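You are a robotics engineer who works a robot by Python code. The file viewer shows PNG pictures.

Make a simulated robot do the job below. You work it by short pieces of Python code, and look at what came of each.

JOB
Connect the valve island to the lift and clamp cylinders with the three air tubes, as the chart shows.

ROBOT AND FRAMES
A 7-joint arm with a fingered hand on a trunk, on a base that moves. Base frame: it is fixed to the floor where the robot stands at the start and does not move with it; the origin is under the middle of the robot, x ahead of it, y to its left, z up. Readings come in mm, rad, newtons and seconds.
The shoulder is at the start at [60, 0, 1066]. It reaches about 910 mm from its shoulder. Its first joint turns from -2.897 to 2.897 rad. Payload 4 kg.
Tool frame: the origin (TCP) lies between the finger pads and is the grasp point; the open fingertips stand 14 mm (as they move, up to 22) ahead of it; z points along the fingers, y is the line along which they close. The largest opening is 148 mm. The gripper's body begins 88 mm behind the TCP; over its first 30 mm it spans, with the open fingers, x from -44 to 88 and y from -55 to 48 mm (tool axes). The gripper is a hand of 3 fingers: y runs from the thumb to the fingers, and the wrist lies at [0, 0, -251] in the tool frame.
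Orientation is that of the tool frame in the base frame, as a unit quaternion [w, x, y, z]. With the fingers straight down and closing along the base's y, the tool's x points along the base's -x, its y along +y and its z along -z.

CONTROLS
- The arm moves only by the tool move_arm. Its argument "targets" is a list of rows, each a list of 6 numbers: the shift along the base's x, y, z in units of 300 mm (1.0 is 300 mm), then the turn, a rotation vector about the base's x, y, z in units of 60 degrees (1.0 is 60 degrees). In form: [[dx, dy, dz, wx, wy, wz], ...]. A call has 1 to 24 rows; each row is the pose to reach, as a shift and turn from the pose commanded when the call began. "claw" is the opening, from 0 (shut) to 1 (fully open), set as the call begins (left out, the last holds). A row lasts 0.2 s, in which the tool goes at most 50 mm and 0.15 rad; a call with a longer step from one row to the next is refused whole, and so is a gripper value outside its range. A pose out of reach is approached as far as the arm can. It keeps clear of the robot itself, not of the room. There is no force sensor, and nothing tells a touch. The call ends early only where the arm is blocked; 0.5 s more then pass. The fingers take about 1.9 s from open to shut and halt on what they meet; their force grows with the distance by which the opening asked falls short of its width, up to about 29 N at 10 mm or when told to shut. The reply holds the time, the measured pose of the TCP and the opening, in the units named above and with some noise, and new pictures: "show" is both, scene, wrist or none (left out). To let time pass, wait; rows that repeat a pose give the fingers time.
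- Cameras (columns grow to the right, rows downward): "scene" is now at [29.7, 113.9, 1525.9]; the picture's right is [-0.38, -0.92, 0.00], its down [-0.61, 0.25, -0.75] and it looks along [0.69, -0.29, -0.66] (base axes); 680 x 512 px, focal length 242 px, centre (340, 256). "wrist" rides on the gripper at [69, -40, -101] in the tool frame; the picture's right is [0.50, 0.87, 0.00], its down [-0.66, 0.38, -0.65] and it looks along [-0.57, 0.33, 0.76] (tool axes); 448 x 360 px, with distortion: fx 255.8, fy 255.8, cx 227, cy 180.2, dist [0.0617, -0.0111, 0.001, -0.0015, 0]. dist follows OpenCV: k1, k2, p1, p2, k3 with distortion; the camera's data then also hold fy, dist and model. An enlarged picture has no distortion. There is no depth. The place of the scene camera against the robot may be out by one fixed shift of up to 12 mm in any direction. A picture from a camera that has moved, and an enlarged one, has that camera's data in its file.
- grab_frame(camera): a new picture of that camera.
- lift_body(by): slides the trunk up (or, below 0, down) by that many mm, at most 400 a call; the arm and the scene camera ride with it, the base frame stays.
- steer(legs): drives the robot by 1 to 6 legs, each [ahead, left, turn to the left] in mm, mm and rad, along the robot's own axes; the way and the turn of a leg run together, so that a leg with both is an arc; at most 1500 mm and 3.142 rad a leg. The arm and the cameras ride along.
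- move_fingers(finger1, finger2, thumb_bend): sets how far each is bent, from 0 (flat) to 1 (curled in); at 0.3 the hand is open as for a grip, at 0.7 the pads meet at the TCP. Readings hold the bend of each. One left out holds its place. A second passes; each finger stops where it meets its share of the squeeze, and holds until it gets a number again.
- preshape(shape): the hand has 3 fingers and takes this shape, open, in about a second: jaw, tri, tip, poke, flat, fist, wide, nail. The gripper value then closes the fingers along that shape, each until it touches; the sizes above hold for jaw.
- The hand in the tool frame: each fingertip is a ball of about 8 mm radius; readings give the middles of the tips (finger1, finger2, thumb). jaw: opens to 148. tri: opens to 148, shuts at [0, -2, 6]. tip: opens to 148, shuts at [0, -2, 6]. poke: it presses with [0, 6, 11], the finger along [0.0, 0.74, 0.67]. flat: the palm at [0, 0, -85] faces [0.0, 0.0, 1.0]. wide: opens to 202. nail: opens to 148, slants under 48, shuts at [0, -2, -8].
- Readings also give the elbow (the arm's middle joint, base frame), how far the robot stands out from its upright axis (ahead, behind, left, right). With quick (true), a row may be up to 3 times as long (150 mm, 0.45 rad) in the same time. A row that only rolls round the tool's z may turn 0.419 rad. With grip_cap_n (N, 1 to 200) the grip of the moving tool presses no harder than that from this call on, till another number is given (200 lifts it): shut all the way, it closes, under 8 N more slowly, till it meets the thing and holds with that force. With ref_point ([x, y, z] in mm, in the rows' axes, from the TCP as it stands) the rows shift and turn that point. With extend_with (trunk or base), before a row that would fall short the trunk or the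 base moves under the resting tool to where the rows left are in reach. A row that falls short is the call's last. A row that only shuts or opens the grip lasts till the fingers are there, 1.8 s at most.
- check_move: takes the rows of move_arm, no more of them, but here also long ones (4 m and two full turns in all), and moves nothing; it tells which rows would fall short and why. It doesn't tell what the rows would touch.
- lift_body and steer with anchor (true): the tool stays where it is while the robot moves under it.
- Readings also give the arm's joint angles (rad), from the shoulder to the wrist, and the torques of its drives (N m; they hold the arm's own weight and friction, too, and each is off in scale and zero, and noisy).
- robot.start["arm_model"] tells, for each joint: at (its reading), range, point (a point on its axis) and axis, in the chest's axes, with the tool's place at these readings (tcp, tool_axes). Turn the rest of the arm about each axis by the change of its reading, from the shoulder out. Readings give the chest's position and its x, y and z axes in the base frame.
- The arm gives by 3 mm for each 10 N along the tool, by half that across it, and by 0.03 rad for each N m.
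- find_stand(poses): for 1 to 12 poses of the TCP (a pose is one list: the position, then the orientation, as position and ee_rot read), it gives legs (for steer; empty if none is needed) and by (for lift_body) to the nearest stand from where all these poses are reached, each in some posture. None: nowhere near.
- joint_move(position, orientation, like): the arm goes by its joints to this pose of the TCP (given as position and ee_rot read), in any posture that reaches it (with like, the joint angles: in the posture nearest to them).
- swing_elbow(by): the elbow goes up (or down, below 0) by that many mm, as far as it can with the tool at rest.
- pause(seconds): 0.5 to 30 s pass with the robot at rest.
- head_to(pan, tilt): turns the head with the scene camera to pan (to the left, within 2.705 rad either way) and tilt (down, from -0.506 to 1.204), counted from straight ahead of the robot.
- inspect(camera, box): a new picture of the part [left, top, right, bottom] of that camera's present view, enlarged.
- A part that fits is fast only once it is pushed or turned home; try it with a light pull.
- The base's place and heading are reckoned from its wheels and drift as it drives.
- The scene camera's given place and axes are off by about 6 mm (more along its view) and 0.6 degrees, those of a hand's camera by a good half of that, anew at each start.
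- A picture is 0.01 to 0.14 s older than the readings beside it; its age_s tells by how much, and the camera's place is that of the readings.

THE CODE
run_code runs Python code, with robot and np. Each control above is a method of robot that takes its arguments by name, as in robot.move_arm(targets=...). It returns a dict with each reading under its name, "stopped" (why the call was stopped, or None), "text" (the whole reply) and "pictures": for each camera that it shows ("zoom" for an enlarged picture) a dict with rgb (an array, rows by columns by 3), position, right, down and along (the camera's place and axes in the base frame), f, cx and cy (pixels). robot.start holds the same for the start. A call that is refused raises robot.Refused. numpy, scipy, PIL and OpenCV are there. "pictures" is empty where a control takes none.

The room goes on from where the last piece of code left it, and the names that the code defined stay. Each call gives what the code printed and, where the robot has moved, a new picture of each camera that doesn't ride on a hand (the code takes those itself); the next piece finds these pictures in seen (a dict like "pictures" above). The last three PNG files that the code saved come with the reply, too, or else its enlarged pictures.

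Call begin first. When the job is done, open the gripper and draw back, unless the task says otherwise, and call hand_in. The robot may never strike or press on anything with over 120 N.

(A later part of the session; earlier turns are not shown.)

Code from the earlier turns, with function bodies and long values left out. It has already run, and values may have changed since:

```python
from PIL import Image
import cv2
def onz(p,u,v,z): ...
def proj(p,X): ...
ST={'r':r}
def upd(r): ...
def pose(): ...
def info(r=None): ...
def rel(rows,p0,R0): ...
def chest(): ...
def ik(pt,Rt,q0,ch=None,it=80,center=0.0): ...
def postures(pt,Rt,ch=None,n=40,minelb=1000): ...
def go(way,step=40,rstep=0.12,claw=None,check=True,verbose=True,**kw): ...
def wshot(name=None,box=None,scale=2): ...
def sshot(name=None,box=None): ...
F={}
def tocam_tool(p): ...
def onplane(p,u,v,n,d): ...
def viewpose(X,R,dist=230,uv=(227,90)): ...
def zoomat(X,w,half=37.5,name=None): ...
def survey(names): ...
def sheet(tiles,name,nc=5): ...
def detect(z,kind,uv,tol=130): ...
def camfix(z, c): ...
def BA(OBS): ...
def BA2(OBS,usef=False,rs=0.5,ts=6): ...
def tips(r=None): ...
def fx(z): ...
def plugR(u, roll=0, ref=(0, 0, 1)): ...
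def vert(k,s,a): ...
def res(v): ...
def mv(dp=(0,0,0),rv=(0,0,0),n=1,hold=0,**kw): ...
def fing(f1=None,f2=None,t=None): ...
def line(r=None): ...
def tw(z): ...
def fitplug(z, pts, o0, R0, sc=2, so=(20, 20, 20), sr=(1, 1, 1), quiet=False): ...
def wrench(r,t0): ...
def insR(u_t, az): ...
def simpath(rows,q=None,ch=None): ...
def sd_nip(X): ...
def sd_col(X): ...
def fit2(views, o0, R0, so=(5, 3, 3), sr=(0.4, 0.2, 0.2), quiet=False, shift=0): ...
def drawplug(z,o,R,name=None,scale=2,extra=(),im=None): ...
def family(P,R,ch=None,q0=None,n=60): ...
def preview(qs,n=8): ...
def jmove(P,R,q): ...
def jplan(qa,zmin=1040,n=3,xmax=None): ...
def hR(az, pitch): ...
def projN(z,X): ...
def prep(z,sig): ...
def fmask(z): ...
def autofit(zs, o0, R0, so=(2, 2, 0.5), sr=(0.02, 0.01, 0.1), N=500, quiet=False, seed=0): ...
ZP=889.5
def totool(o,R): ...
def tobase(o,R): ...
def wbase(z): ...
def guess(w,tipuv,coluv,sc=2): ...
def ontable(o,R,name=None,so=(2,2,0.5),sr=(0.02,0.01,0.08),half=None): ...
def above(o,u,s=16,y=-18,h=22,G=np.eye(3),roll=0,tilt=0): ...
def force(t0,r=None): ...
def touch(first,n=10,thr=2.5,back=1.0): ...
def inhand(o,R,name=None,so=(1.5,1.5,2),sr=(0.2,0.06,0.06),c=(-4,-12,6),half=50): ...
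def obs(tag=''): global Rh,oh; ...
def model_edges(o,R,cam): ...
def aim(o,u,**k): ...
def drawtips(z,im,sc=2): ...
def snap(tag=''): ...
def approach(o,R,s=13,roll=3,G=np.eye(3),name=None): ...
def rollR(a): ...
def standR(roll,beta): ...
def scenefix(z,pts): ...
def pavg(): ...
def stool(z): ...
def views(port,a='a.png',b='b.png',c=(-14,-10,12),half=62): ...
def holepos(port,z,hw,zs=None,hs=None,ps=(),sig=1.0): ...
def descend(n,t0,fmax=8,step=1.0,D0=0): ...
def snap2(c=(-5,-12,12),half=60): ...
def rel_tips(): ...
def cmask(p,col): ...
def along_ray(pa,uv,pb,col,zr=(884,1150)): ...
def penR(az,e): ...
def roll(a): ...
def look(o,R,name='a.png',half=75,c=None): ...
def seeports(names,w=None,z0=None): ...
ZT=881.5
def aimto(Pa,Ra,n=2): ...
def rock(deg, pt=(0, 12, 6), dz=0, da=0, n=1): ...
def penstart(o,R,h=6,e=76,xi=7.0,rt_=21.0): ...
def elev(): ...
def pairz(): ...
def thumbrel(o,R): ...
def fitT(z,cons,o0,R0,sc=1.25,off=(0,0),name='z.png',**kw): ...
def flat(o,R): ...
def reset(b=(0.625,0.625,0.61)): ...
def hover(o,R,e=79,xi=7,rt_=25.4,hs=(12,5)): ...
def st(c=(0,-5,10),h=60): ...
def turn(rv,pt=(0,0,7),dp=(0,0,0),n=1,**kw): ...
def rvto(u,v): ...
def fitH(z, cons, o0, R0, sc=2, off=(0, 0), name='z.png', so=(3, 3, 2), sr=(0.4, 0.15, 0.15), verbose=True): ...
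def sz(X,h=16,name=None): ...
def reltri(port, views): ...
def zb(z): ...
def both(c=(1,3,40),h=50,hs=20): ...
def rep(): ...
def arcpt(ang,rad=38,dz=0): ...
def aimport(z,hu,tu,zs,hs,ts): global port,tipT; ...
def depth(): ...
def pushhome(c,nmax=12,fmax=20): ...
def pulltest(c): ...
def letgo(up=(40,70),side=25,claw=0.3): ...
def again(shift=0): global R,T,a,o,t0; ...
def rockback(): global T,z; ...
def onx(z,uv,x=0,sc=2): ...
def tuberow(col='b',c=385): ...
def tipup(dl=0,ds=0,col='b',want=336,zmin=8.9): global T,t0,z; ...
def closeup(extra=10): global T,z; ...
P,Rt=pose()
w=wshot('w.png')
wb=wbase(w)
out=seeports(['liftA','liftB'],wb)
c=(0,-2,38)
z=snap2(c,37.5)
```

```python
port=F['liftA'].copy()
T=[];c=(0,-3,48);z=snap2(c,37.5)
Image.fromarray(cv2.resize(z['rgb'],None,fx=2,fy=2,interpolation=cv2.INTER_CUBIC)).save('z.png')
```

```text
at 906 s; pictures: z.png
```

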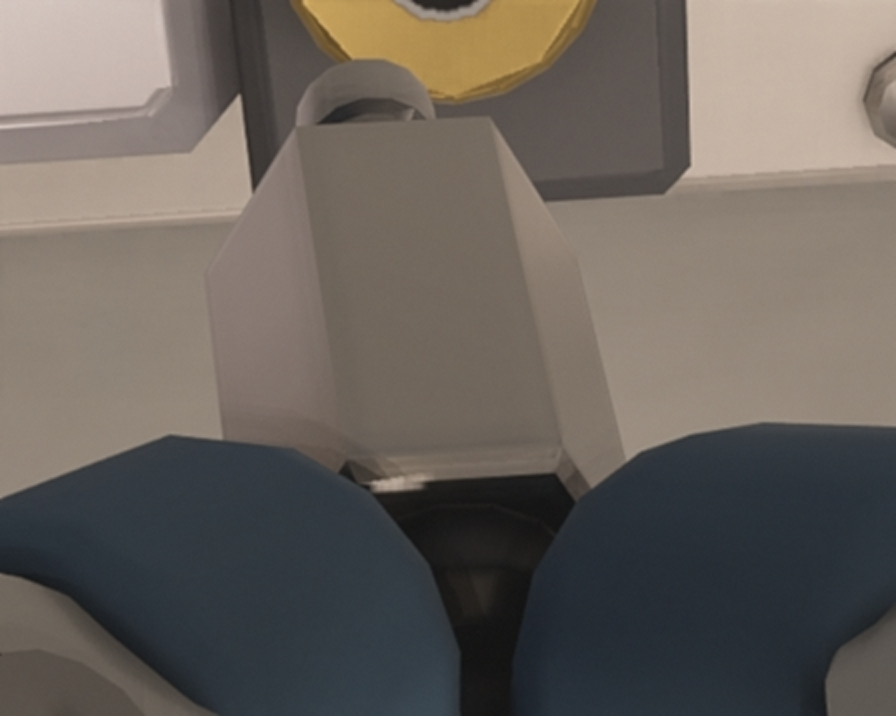

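```python
u=np.array([0,0.1,-1.]);u/=np.linalg.norm(u);y_=np.cross([1,0,0],u);y_/=np.linalg.norm(y_)
Rg=np.column_stack([u,y_,np.cross(u,y_)]);og=np.array([0,-1,12])-31.7*u
cons=[('v',3,0,(207,274)),('v',2,0,(298,126)),('v',1,0,(490,118)),('v',0,0,(577,256)),('v',2,1,(344,455)),('v',1,1,(559,446)),('r',3,(222,420)),('r',0,(620,440)),('n',(297,112)),('n',(330,68)),('n',(365,59)),('n',(405,70)),('n',(432,105))]
oh,Rh=fitH(z,cons,og,Rg)
tipT=oh-13*Rh[:,0];print(tipT,Rh[:,0])
```

```text
o [  6.47 -10.17  40.54] u [-0.074, 0.174, -0.982] n [ 0.86 -0.48 -0.15] tip [  7.43 -12.43  53.3 ] sd [0.43 0.23 1.1 ] [0.71 0.38 0.26] shift [0. 0. 0.] 
 res [-0.1 -1.2 -0.4 -0.9 -0.9 -1.  -1.3 -1.2  0.7  0.8  0.3  0.2  0.4 -0.9  0.3  1.4  0.8  0.2 -0.7]
base o [ 958.54   17.03 1004.71] u [-0.199, -0.106, 0.974] tip [961.12  18.42 992.04]  root in tool [ 4.11 -4.66  9.41]
[  7.43 -12.43  53.3 ] [-0.07  0.17 -0.98]
at 906 s; pictures: z.png
```

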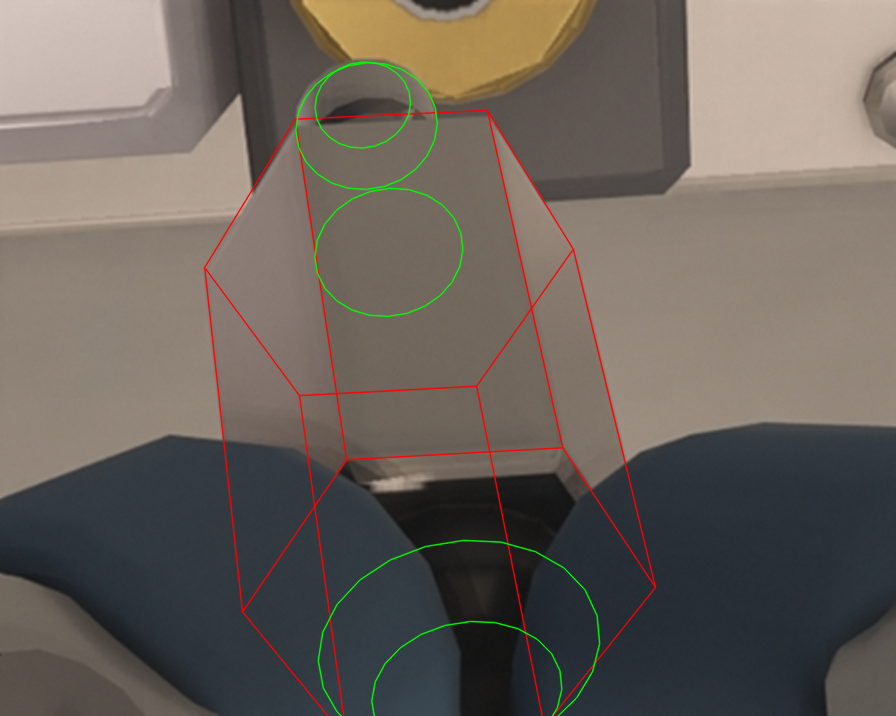

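```python
print(ST['r']['text'])
tipT=np.array([5.6,-11.6,57.5])
for az,e in [(48,90),(48,95),(48,99),(65,95),(65,99),(80,99)]:
    Rp=penR(az,e);Pp=port+[0,0,11]-Rp@tipT;wr=Pp+Rp@np.array([0,0,-251.])
    P,Rt=pose()
    rr=robot.check_move(targets=rel([(Pp,Rp)],P,Rt))
    print(az,e,(Rp@Rh[:,0]).round(2),wr.round(0),np.linalg.norm(wr-[334,99,1131]).round(0),rr['text'][:150])
```

```text
time_s: 906.0
position: [945.8, 12.7, 1044.8]
ee_rot: [-0.018, 0.933, -0.359, 0.008]
opening: 0.0
shape: jaw
bend: [0.68, 0.7, 0.69]
fingertips: [[8.8, 3.5, 7.2], [-5.8, 4.1, 7.5], [0.3, -11.0, 7.7]]
joint angles: [-0.264, 1.025, -0.874, 0.833, 0.754, 1.503, 1.859]
joint torques: [0.23, -20.52, -4.23, -5.0, -0.06, -0.12, 0.0]
elbow: [633.4, 123.3, 1286.1]
joints allow a turn about the tool's z of: [1.222, -5.236]
trunk travel left (down, up): [-566.0, 24.0]
robot x, y, heading: [274.4, 104.9, -0.101]
stands out: [783.0, 325.0, 327.0, 315.0]
chest position: [274.4, 107.0, 1131.1]
chest axes: [[0.995, -0.0998, 0.0], [0.0998, 0.995, -0.0002], [0.0, 0.0002, 1.0]]
head pan, tilt: [-0.099, 0.752]
48 90 [-0.17 -0.08  0.98] [ 940.   13. 1262.] 626.0 every row is in reach
fingertips at the last pose, as now bent (base frame): [[943.0, 4.0, 1006.0], [931.0, 14.0, 1006.0], [946.0, 21.0, 1005.0]]
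48 95 [-0.11 -0.02  0.99] [ 958.   33. 1262.] 641.0 every row is in reach
fingertips at the last pose, as now bent (base frame): [[946.0, 7.0, 1007.0], [934.0, 17.0, 1007.0], [949.0, 24.0, 1005.0]]
48 99 [-0.07  0.04  1.  ] [ 972.   49. 1260.] 653.0 every row is in reach
fingertips at the last pose, as now bent (base frame): [[948.0, 10.0, 1007.0], [937.0, 20.0, 1007.0], [951.0, 27.0, 1005.0]]
65 95 [-0.1  -0.05  0.99] [ 953.   34. 1262.] 636.0 every row is in reach
fingertips at the last pose, as now bent (base frame): [[949.0, 6.0, 1007.0], [935.0, 13.0, 1007.0], [947.0, 24.0, 1005.0]]
65 99 [-0.08  0.02  1.  ] [ 962.   53. 1260.] 643.0 every row is in reach
fingertips at the last pose, as now bent (base frame): [[950.0, 10.0, 1007.0], [937.0, 16.0, 1007.0], [949.0, 27.0, 1005.0]]
80 99 [-0.08 -0.    1.  ] [ 953.   55. 1260.] 634.0 every row is in reach
fingertips at the last pose, as now bent (base frame): [[953.0, 10.0, 1007.0], [938.0, 12.0, 1007.0], [946.0, 26.0, 1005.0]]
at 906 s; pictures: scene
```

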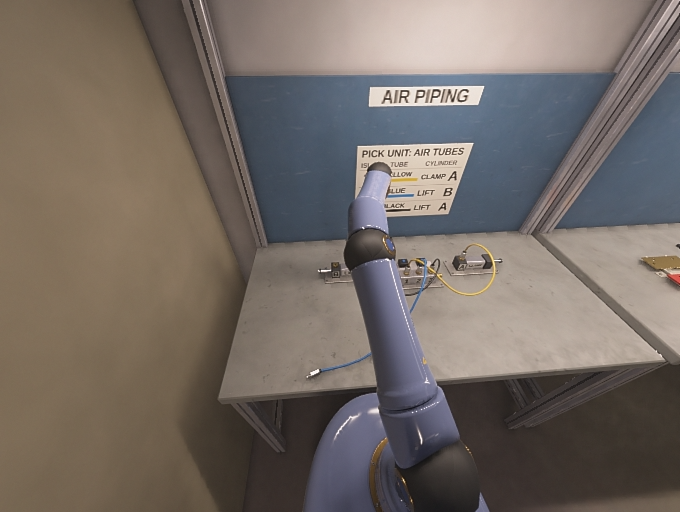

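```python
Rp=penR(58,96)
go([(port+[0,0,30]-Rp@tipT,Rp)],step=12,rstep=0.04)
r=upd(robot.swing_elbow(by=-80));info()
aimto(port+[0,0,13]-Rp@tipT,Rp,3);info()
T=[];c=(0,-6,56);z=snap2(c,37.5)
Image.fromarray(cv2.resize(z['rgb'],None,fx=2,fy=2,interpolation=cv2.INTER_CUBIC)).save('z.png')
zs=sz(port+[0,0,16],18,'b.png')
```

```text
t 907.6 pos [943.1, 14.9, 1032.5] x [0.851, -0.526, -0.003] z [-0.059, -0.089, -0.994] open 0.0 stop None
  J [-0.276, 1.1, -0.883, 0.714, 0.658, 1.567, 1.77] elbow [642.4, 128.0, 1263.4] base [274.4, 104.9, -0.101] chestz 1131.1
t 909.3 pos [943.2, 14.9, 1032.4] x [0.851, -0.526, -0.001] z [-0.057, -0.09, -0.994] open 0.0 stop None
  J [-0.34, 1.456, -1.932, 0.724, 1.66, 1.904, 1.614] elbow [666.8, 145.4, 1185.5] base [274.4, 104.9, -0.101] chestz 1133.8
t 910.4 pos [943.7, 17.5, 1013.2] x [0.845, -0.535, -0.003] z [-0.059, -0.087, -0.994] open 0.0 stop None
  J [-0.363, 1.478, -1.878, 0.764, 1.623, 1.859, 1.611] elbow [667.6, 153.9, 1177.7] base [274.4, 104.9, -0.101] chestz 1138.0
at 910 s; pictures: scene, z.png, b.png
```

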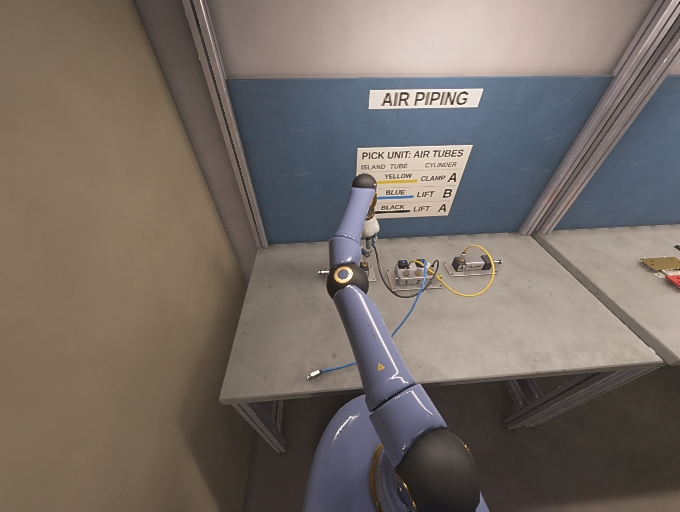

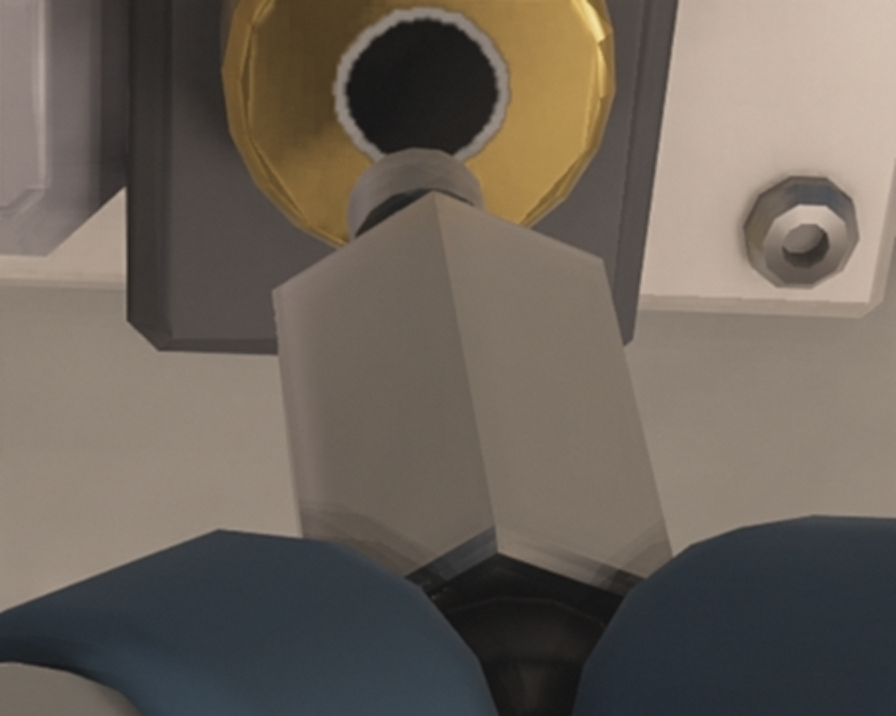

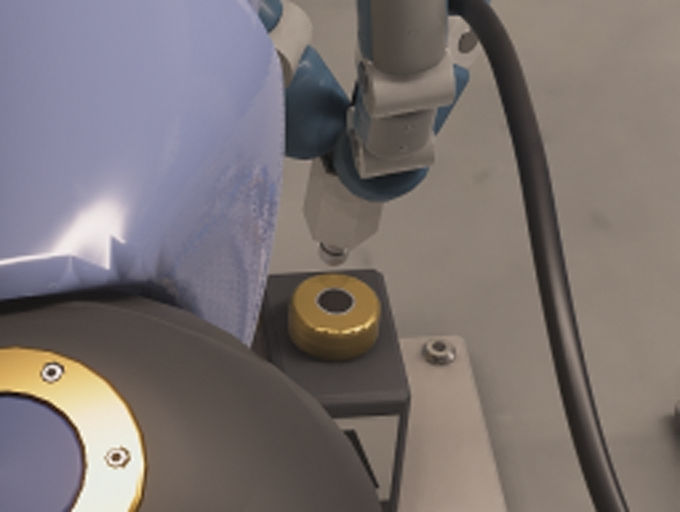

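```python
dd=aimport(z,(422,91),(412,193),zs,(335,300),(333,257))
cons=[('v',3,0,(273,292)),('v',2,0,(435,193)),('v',1,0,(603,260)),('v',2,1,(495,527)),('r',3,(300,520)),('r',1,(668,540)),('n',(349,212)),('n',(370,168)),('n',(412,148)),('n',(455,160)),('n',(481,195))]
oh,Rh=fitH(z,cons,oh,Rh,name=None)
P,Rt=pavg();d=P+Rt@tipT-port
mv([-d[0],-d[1],4.5-d[2]],n=3)
t0=np.array(ST['r']['joint torques']);rep()
T=[];z=snap2(c,37.5)
Image.fromarray(cv2.resize(z['rgb'],None,fx=2,fy=2,interpolation=cv2.INTER_CUBIC)).save('z.png')
zs=sz(port+[0,0,12],14,'b.png')
```

```text
tip - hole [ 0.86  1.38 13.79] miss [0.14 0.14]
port [951.78  17.6  942.85] tip in tool [  6.92 -11.93  55.6 ]
o [  6.91 -10.28  39.77] u [-0.083, 0.179, -0.98] n [ 1.   -0.03 -0.09] tip [  7.98 -12.6   52.52] sd [0.46 0.25 1.17] [0.97 0.36 0.36] shift [0. 0. 0.] 
 res [ 0.2 -0.9 -0.4 -1.  -0.8 -0.5  0.2  0.8  0.5 -0.4 -1.1  0.6  1.1  0.2 -1.3]
base o [952.67  18.98 972.55] u [-0.108, -0.021, 0.994] tip [954.07  19.25 959.63]  root in tool [ 4.29 -4.6   8.69]
tip-port [-1.4 -0.1  5.7] F [-0. -0. -0.] bend [0.68, 0.7, 0.69] r [ 9.4  7.1 11. ] z [7.2 7.5 7.7]
at 911 s; pictures: scene, z.png, b.png
```

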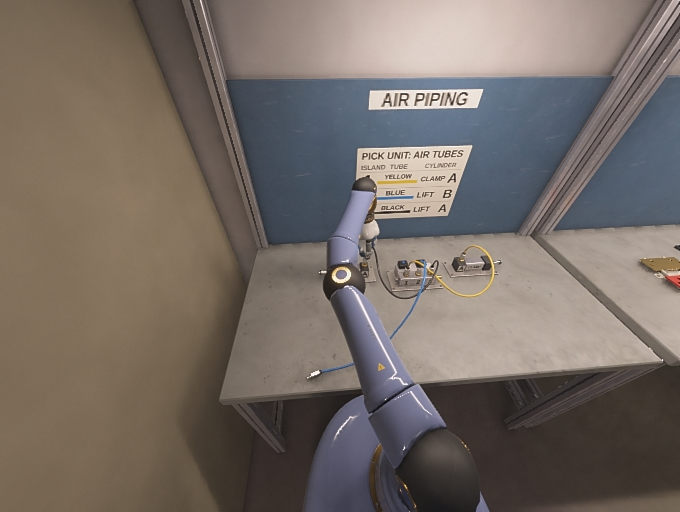

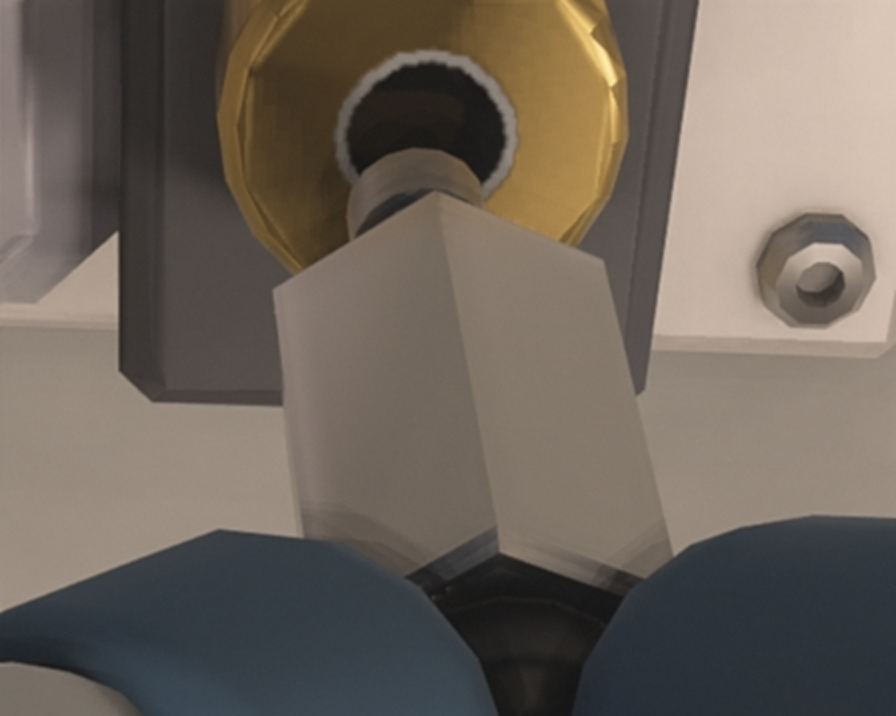

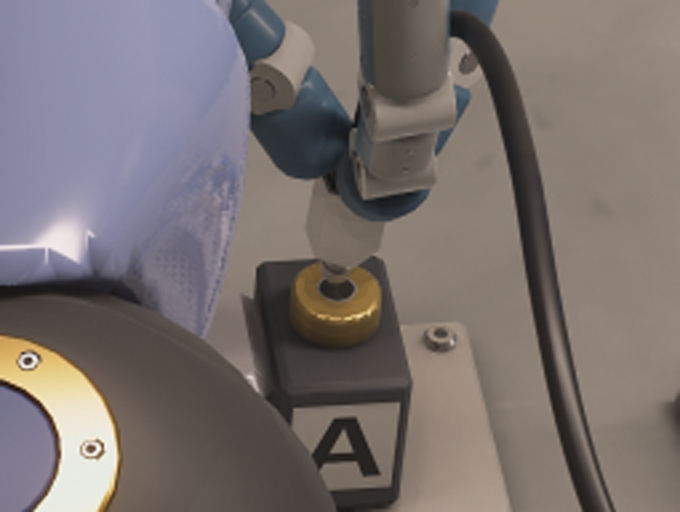

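```python
T=[]
mv([1.3,0,-3.2],n=2);rep()
d=depth()
mv([-d[0]*0.8,-d[1]*0.8,-2.5],n=2);rep();both(c,37.5,14)
d=depth()
if np.hypot(*d[:2])<1.2:
    mv([-d[0]*0.5,-d[1]*0.5,-3],n=2);rep();both(c,37.5,14)
sheet(T,'a.png',2)
```

```text
tip-port [-0.1 -0.5  2.5] F [ 0.3  0.2 -0.4] bend [0.68, 0.7, 0.69] r [ 9.4  7.1 11. ] z [7.2 7.5 7.7]
tip-port [ 0.7  0.1 -0.5] F [ 0.3  0.1 -0.6] bend [0.68, 0.7, 0.69] r [ 9.4  7.1 11. ] z [7.2 7.5 7.7]
tip-port [ 0.2 -0.4 -3. ] F [0.1 0.2 2.4] bend [0.68, 0.7, 0.69] r [ 9.4  7.1 11. ] z [7.2 7.5 7.7]
at 914 s; pictures: scene, a.png
```

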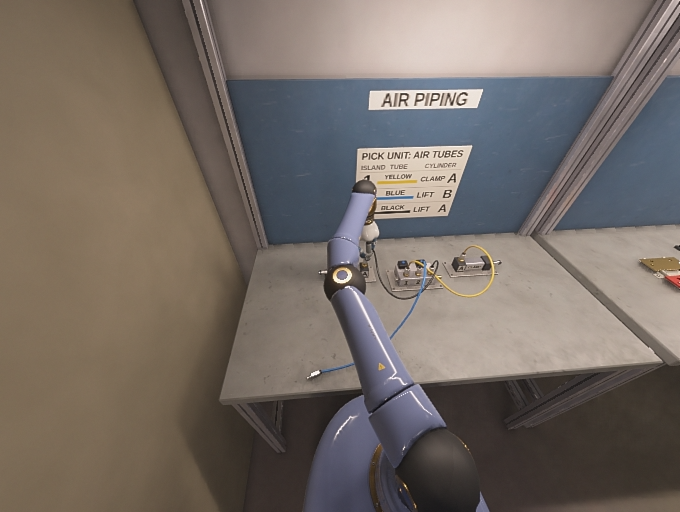

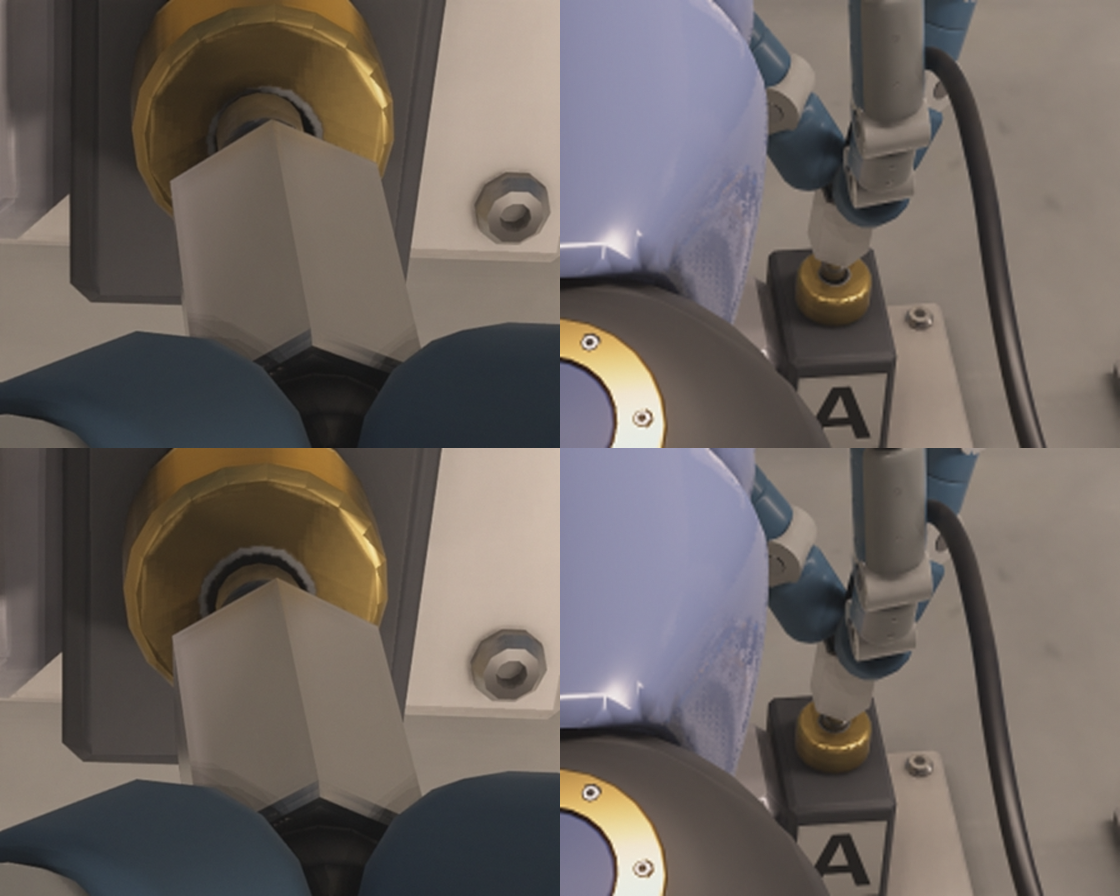

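```python
T=[]
P,Rt=pavg();ch=np.array([2.0,-2.8,10.5]);off=P+Rt@ch-port;print(off)
sh=np.array([-off[0]*0.85,-off[1]*0.85,0]);print(sh)
mv(sh+[0,0,-0.7],n=3)
P,Rt=pavg();d=P+Rt@tipT-port;print(d, P+Rt@ch-port)
tipT=Rt.T@(port+[0,0,d[2]]-P);print(tipT)
rep();both(c,37.5,14)
sheet(T,'a.png',2)
```

```text
[-6.2  -1.54 42.83]
[5.27 1.31 0.  ]
[ 4.54  1.02 -3.39] [-1.81 -0.01 42.44]
[ 3.63 -8.66 55.96]
tip-port [ 0.   0.  -3.4] F [-0.3 -0.1  2.8] bend [0.68, 0.7, 0.69] r [ 9.4  7.1 11. ] z [7.2 7.5 7.7]
at 915 s; pictures: scene, a.png
```

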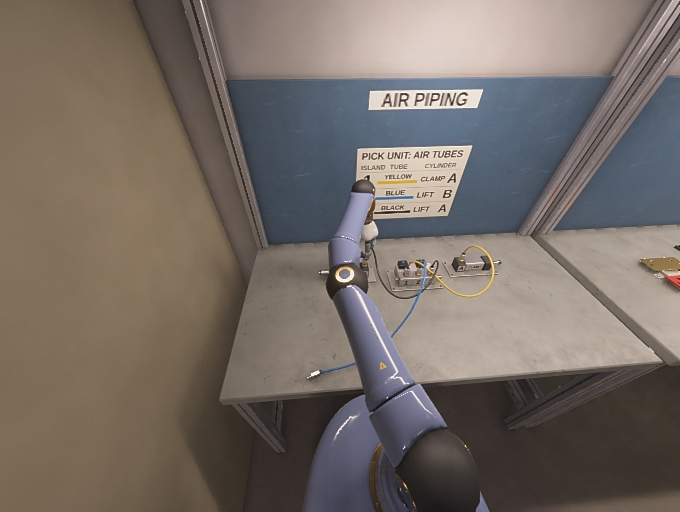

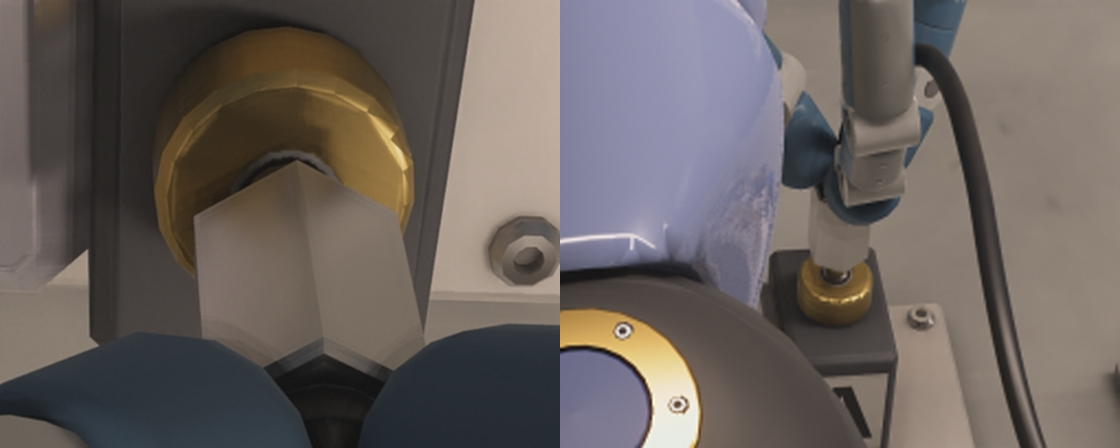

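```python
T=[]
pushhome(c)
sheet(T,'a.png',2)
```

```text
tip-port [ 0.8 -0.4 -5.3] F [-0.2 -0.   3.2] bend [0.68, 0.7, 0.69] r [ 9.4  7.1 11. ] z [7.2 7.5 7.7]
tip-port [ 1.3 -0.4 -6.5] F [-0.2 -0.2  3.3] bend [0.68, 0.7, 0.69] r [ 9.4  7.1 11. ] z [7.2 7.5 7.7]
tip-port [ 2.4 -0.3 -7.9] F [-0.1 -0.   7. ] bend [0.68, 0.7, 0.69] r [ 9.4  7.1 11. ] z [7.2 7.5 7.7]
tip-port [ 0.9  0.1 -9.3] F [0.  0.  8.6] bend [0.68, 0.7, 0.69] r [ 9.4  7.1 11. ] z [7.2 7.5 7.7]
tip-port [ 0.8  0.4 -8.7] F [-0.2  0.1 10.8] bend [0.68, 0.7, 0.69] r [ 9.4  7.1 11. ] z [7.2 7.5 7.7]
tip-port [  1.7   0.6 -12.2] F [-0.  -0.2  9.2] bend [0.68, 0.7, 0.69] r [ 9.4  6.6 10. ] z [7.2 7.4 6.4]
tip-port [  1.2   0.1 -14.5] F [-0.2 -0.1 10.1] bend [0.68, 0.7, 0.69] r [ 9.4  6.6 10. ] z [7.2 7.4 6.4]
tip-port [  1.6   0.2 -14.7] F [ 0.2 -0.7 11. ] bend [0.68, 0.7, 0.69] r [ 9.4  6.6 10. ] z [7.2 7.4 6.4]
tip-port [  1.6  -0.2 -14.7] F [ 2.  -0.5 15.3] bend [0.68, 0.7, 0.69] r [ 9.4  6.6 10. ] z [7.2 7.4 6.4]
at 921 s; pictures: scene, a.png
```

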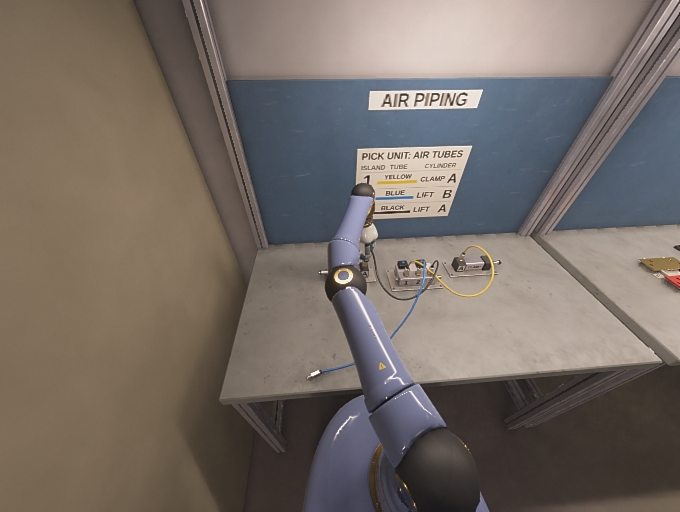

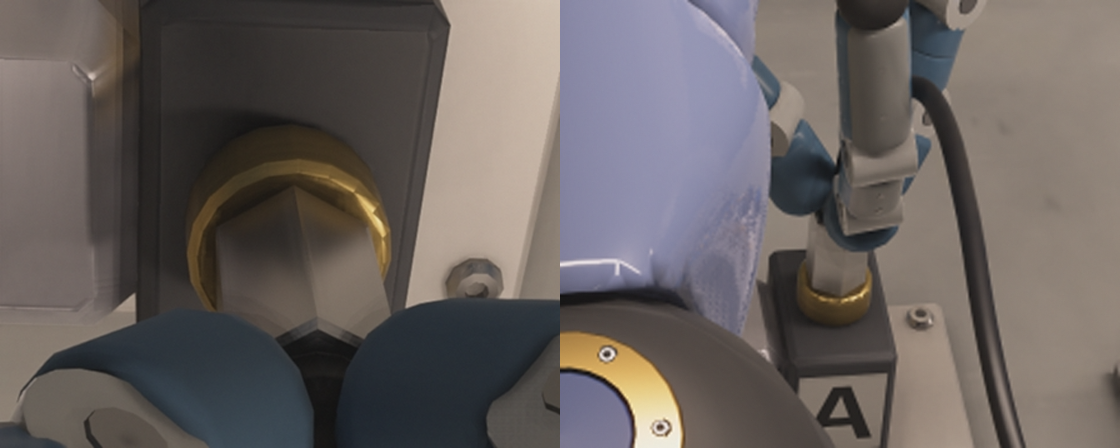

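```python
T=[]
mv([-0.5,0,-1.5],n=2);rep();both(c,37.5,14)
pulltest(c)
sheet(T,'a.png',2)
```

```text
tip-port [  0.6  -0.2 -14.6] F [ 3.1 -0.7 21.3] bend [0.68, 0.7, 0.69] r [10.3  6.6 10. ] z [6.6 5.6 6.4]
tip-port [  0.6  -0.5 -14.4] F [ 2.6 -1.  13.2] bend [0.68, 0.7, 0.69] r [10.3  6.6 10. ] z [6.6 5.6 6.4]
tip-port [  0.6   0.3 -13.7] F [ 2.  -0.5  9.1] bend [0.68, 0.7, 0.69] r [10.3  6.6 10. ] z [6.6 5.6 6.4]
tip-port [ -0.3   0.1 -11.9] F [ 2.3 -1.1  3.2] bend [0.68, 0.7, 0.69] r [ 9.7  6.4 10. ] z [6.5 7.1 6.4]
tip-port [  0.8  -0.2 -11.6] F [-0.2 -0.5 -3.4] bend [0.68, 0.7, 0.69] r [ 9.7  6.4 11.2] z [6.5 7.1 7.2]
tip-port [  0.3  -0.4 -11.4] F [ 0.7 -0.8 -4.5] bend [0.68, 0.7, 0.69] r [ 9.7  6.4 11.2] z [6.5 7.1 7.2]
tip-port [  1.5   0.2 -11.4] F [-0.4 -0.5 -7.6] bend [0.68, 0.7, 0.69] r [10.   6.4 11.2] z [8.3 7.1 7.2]
at 925 s; pictures: scene, a.png
```

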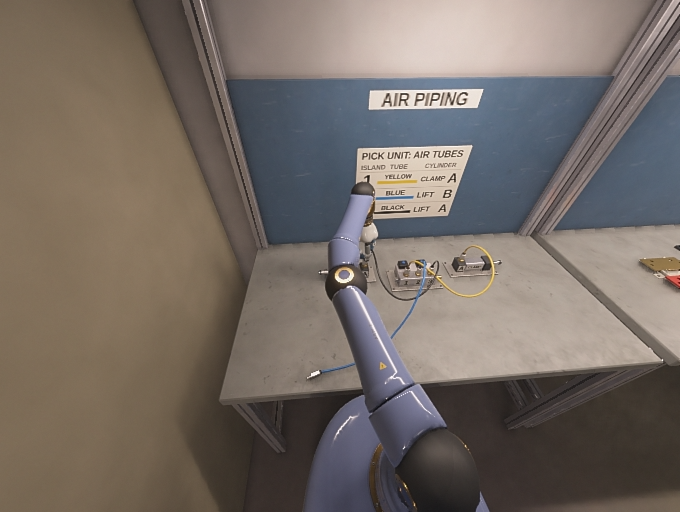

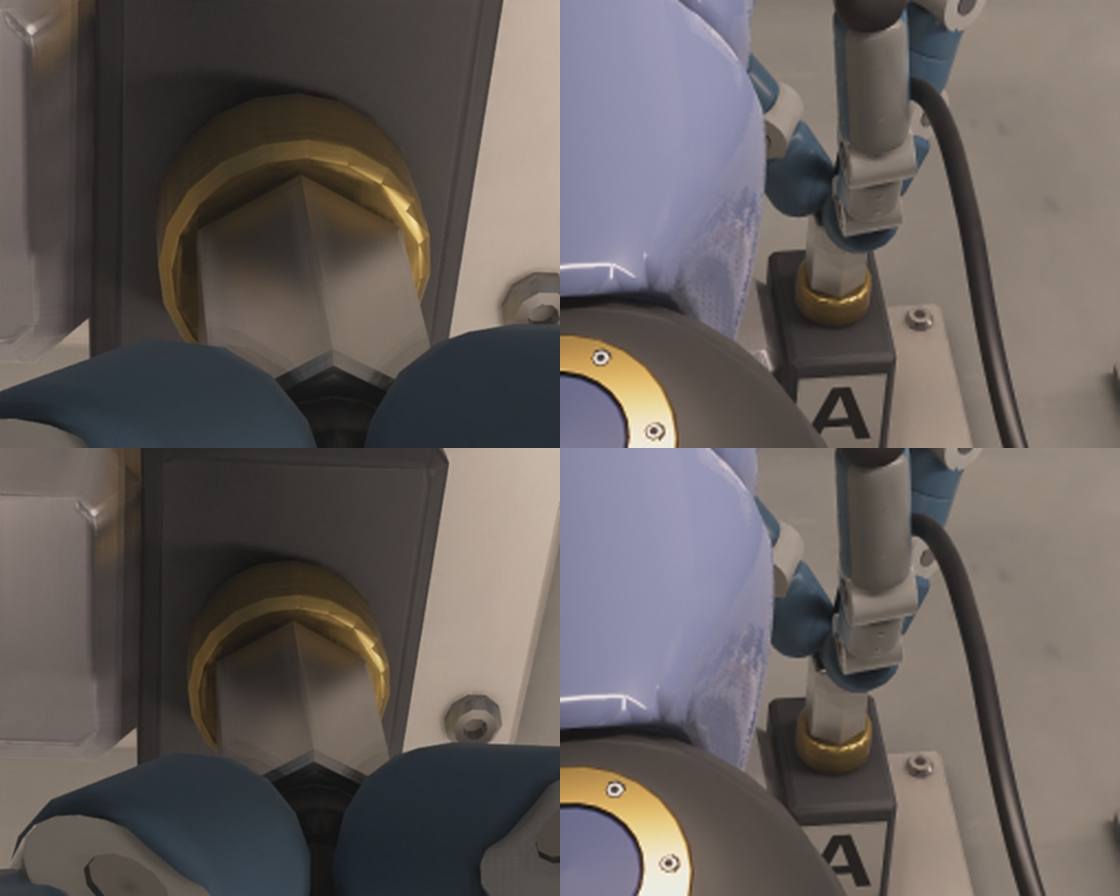

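```python
mv([0,0,-4],n=2);mv(n=1,claw=0.3);upd(robot.pause(seconds=0.5))
P,Rt=pose()
go([(P+[3,6,40],penR(58,92)),(P+[15,45,85],penR(62,86))],step=12,rstep=0.05)
w=wshot('w.png')
S=sshot('b.png',[300,200,480,335])
```

```text
t 930.5 pos [963.9, 62.4, 1070.6] x [0.883, -0.47, 0.008] z [0.038, 0.054, -0.998] open 44.8 stop None
  J [-0.342, 1.283, -1.63, 0.635, 1.51, 1.824, 1.656] elbow [656.0, 142.2, 1231.6] base [274.4, 104.9, -0.101] chestz 1133.9
at 930 s; pictures: scene, w.png, b.png
```

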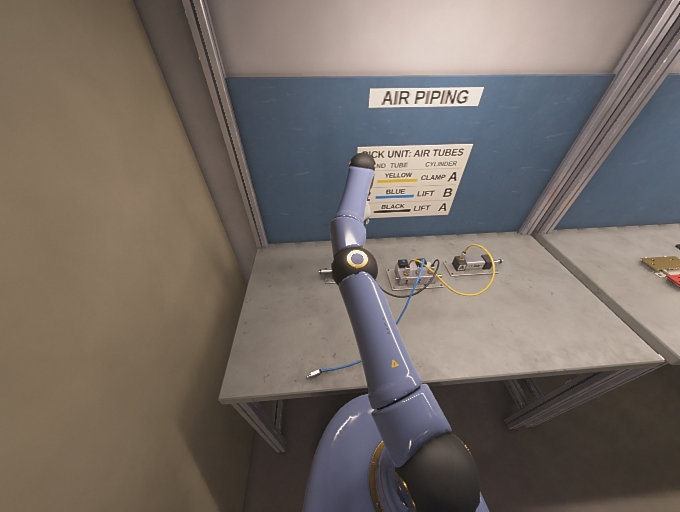

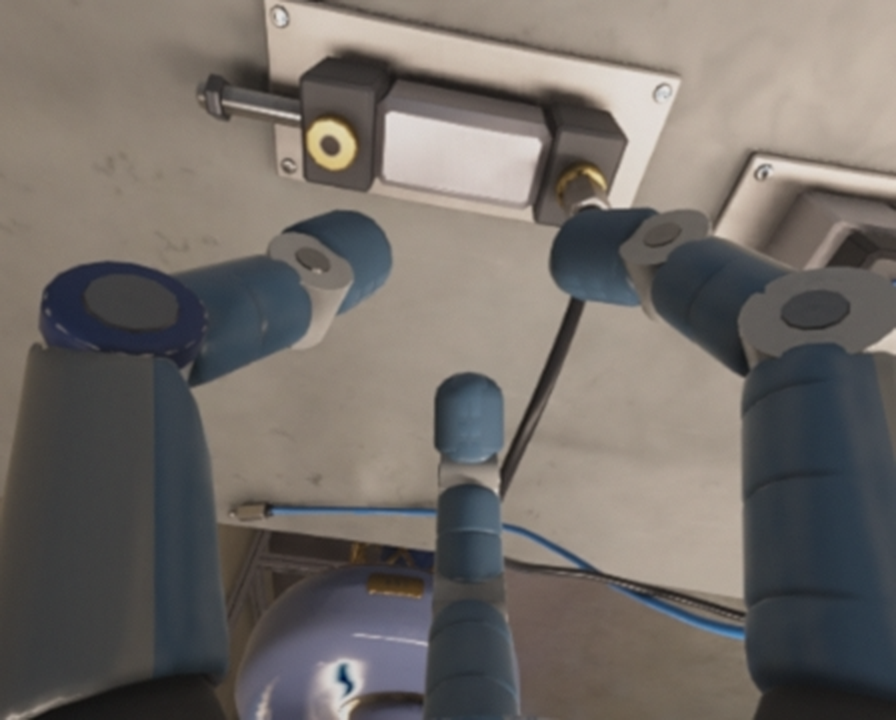

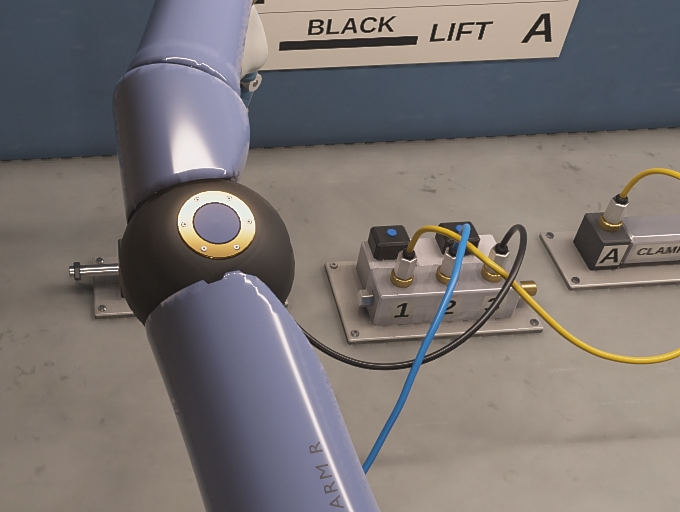

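```python
go([(np.array([930,170,1085.]),penR(75,85)),(np.array([800,240,1060.]),penR(95,85))],step=25,rstep=0.08)
r=upd(robot.swing_elbow(by=150));info()
r=upd(robot.steer(legs=[[-90,0,0]]));info()
mv(n=1,claw=0.3,grip_cap_n=8);upd(robot.pause(seconds=0.5));fing(0.665,0.665,0.513);upd(robot.pause(seconds=1));fing(0.665,0.665,0.513);print(tips())
u=np.array([0.27,-0.96,0]);u/=np.linalg.norm(u);o=np.array([598,265,ZP]);R=plugR(u)
P,Rp,a=penstart(o,R,45,84.7,7,43)
go([(P+[0,0,40],Rp),(P,Rp)],step=25,rstep=0.08)
w=wshot('w.png')
```

```text
t 933.1 pos [799.4, 239.4, 1061.5] x [0.996, 0.09, 0.0] z [-0.008, 0.092, -0.996] open 44.8 stop None
  J [-1.19, 1.112, -1.609, 1.602, 1.187, 1.644, 0.958] elbow [503.9, 348.9, 1289.4] base [274.4, 104.9, -0.101] chestz 1139.7
t 934.8 pos [800.8, 239.2, 1062.5] x [0.996, 0.086, -0.002] z [-0.01, 0.088, -0.996] open 44.9 stop None
  J [-0.635, 0.471, -0.396, 1.597, 0.297, 1.117, 1.531] elbow [496.2, 179.3, 1424.1] base [274.4, 104.9, -0.101] chestz 1137.6
t 936.3 pos [709.0, 249.1, 1061.6] x [0.996, 0.088, -0.004] z [-0.012, 0.091, -0.996] open 44.9 stop None
  J [-0.637, 0.473, -0.4, 1.597, 0.3, 1.117, 1.527] elbow [406.7, 188.7, 1422.1] base [185.0, 115.6, -0.096] chestz 1137.6
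bend [0.66, 0.66, 0.51] r [15.4 15.8 42.5] z [5.6 5.9 6.2]
t 942.3 pos [608.8, 230.1, 949.5] x [0.964, 0.268, 0.002] z [-0.022, 0.086, -0.996] open 37.7 stop None
  J [-0.627, 0.401, -0.312, 2.115, 0.344, 0.672, 1.265] elbow [390.5, 182.7, 1434.2] base [185.4, 115.6, -0.096] chestz 1137.7
at 942 s; pictures: scene, w.png
```

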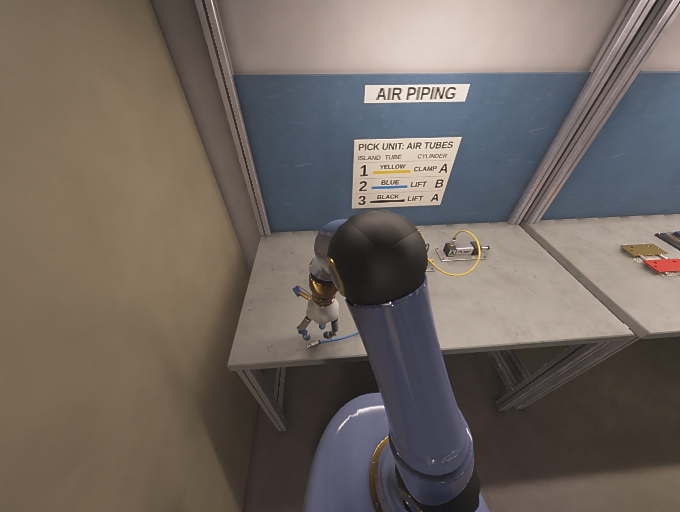

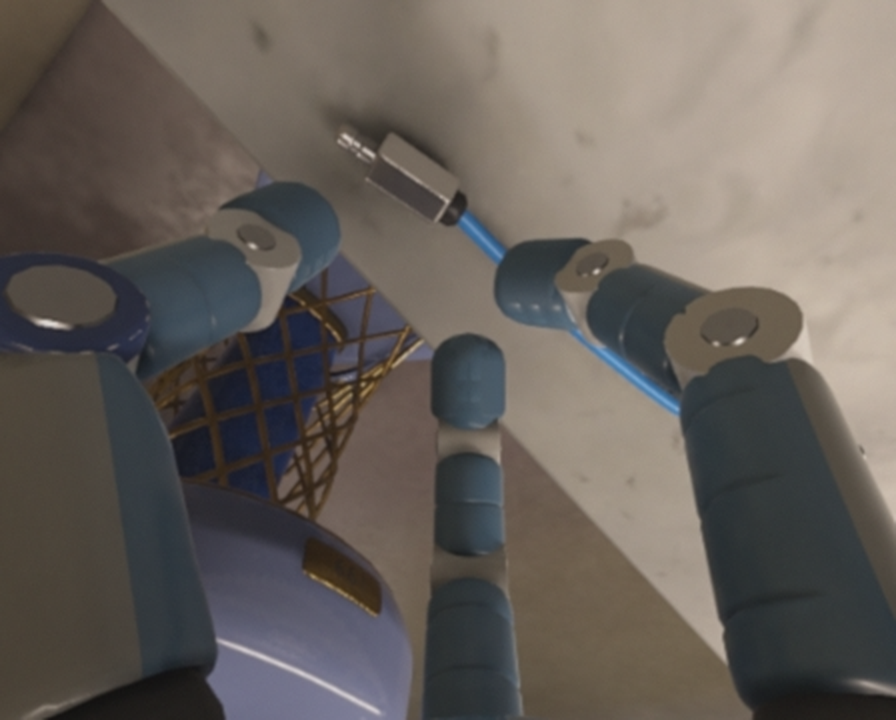

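```python
wb=wbase(w)
o,R=guess(wb,(341,136),(462,215))
o,R=flat(*ontable(o,R,'z.png',so=(2,2,.5),sr=(.03,.01,.1)))
print(o,R[:,0])
for uv in [(470,224),(500,257),(575,335),(625,372),(680,410)]:
    X=onz(wb,uv[0]/2,uv[1]/2,ZP-2);print(uv,X,(R.T@(X-o)).round(1))
for uv in [(103,0),(262,170),(425,345),(720,660)]: print('edge',onz(wb,uv[0]/2,uv[1]/2,ZT))
```

```text
len 43.7
o [600.71 268.85 889.92] u [0.201, -0.98, -0.006] n [-0.06 -0.02  1.  ] tip [598.1  281.59 889.99] score 78.9
[600.71 268.85 889.5 ] [ 0.2  -0.98  0.  ]
(470, 224) [605.9  232.78 887.5 ] [36.4 -2.2 -2. ]
(500, 257) [605.35 216.82 887.5 ] [51.9 -5.9 -2. ]
(575, 335) [604.91 172.55 887.5 ] [ 95.2 -15.3  -2. ]
(625, 372) [608.87 144.76 887.5 ] [123.2 -17.   -2. ]
(680, 410) [614.35 112.79 887.5 ] [155.6 -18.1  -2. ]
edge [572.38 346.34 881.5 ]
edge [564.97 291.55 881.5 ]
edge [553.25 204.93 881.5 ]
edge [ 511.6  -119.51  881.5 ]
at 942 s; pictures: z.png
```

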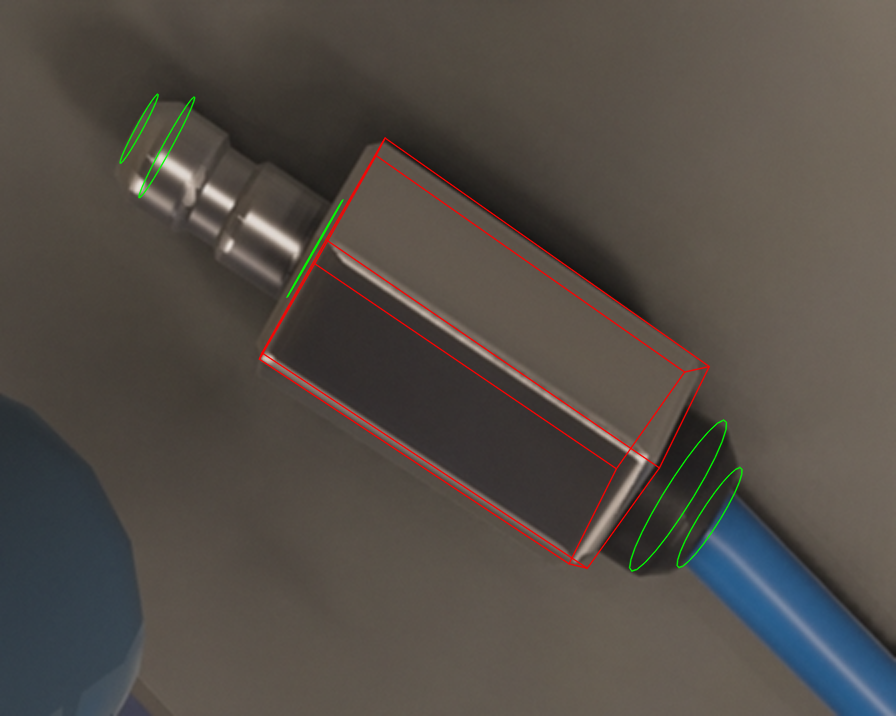

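```python
o=o-R[:,1]*0.8
o,R,a=hover(o,R,e=84.7,xi=6.8,rt_=43,hs=(25,14,9,5))
T=[];t0=np.array(ST['r']['joint torques']);st((0,-14,12),80);sheet(T,'a.png',2);info()
```

```text
o [600.22 269.59 889.32] u [0.213, -0.977, -0.001] n [-0.02 -0.    1.  ] tip [597.45 282.3  889.33] score 86.2
o [598.94 269.89 889.31] u [0.217, -0.976, -0.004] n [0.02 0.   1.  ] tip [596.12 282.58 889.36] score 82.3
o [599.31 269.   890.07] u [0.219, -0.976, 0.006] n [-0.01  0.    1.  ] tip [596.46 281.68 889.99] score 60.8
o [601.07 270.06 889.75] u [0.217, -0.976, 0.005] n [-0.02  0.    1.  ] tip [598.24 282.75 889.68] score 63.9
[[42.7, 12.2, 11.0], [42.3, -15.1, 10.8], [-7.5, -0.2, 14.7]] 18.854428779431487 85.0
[[42.7, 12.2, 11.0], [42.3, -15.1, 10.8], [-7.5, -0.2, 14.7]] 18.9 [-0. -0. -0.] bend [0.66, 0.66, 0.51] r [15.4 15.8 42.5] z [5.6 5.9 6.2] 85.0
t 946.2 pos [608.8, 235.0, 906.5] x [0.976, 0.219, -0.002] z [-0.021, 0.084, -0.996] open 37.7 stop None
  J [-0.607, 0.503, -0.274, 2.128, 0.417, 0.565, 1.26] elbow [416.8, 195.2, 1416.2] base [185.4, 115.6, -0.096] chestz 1137.7
at 946 s; pictures: scene, z.png, a.png
```

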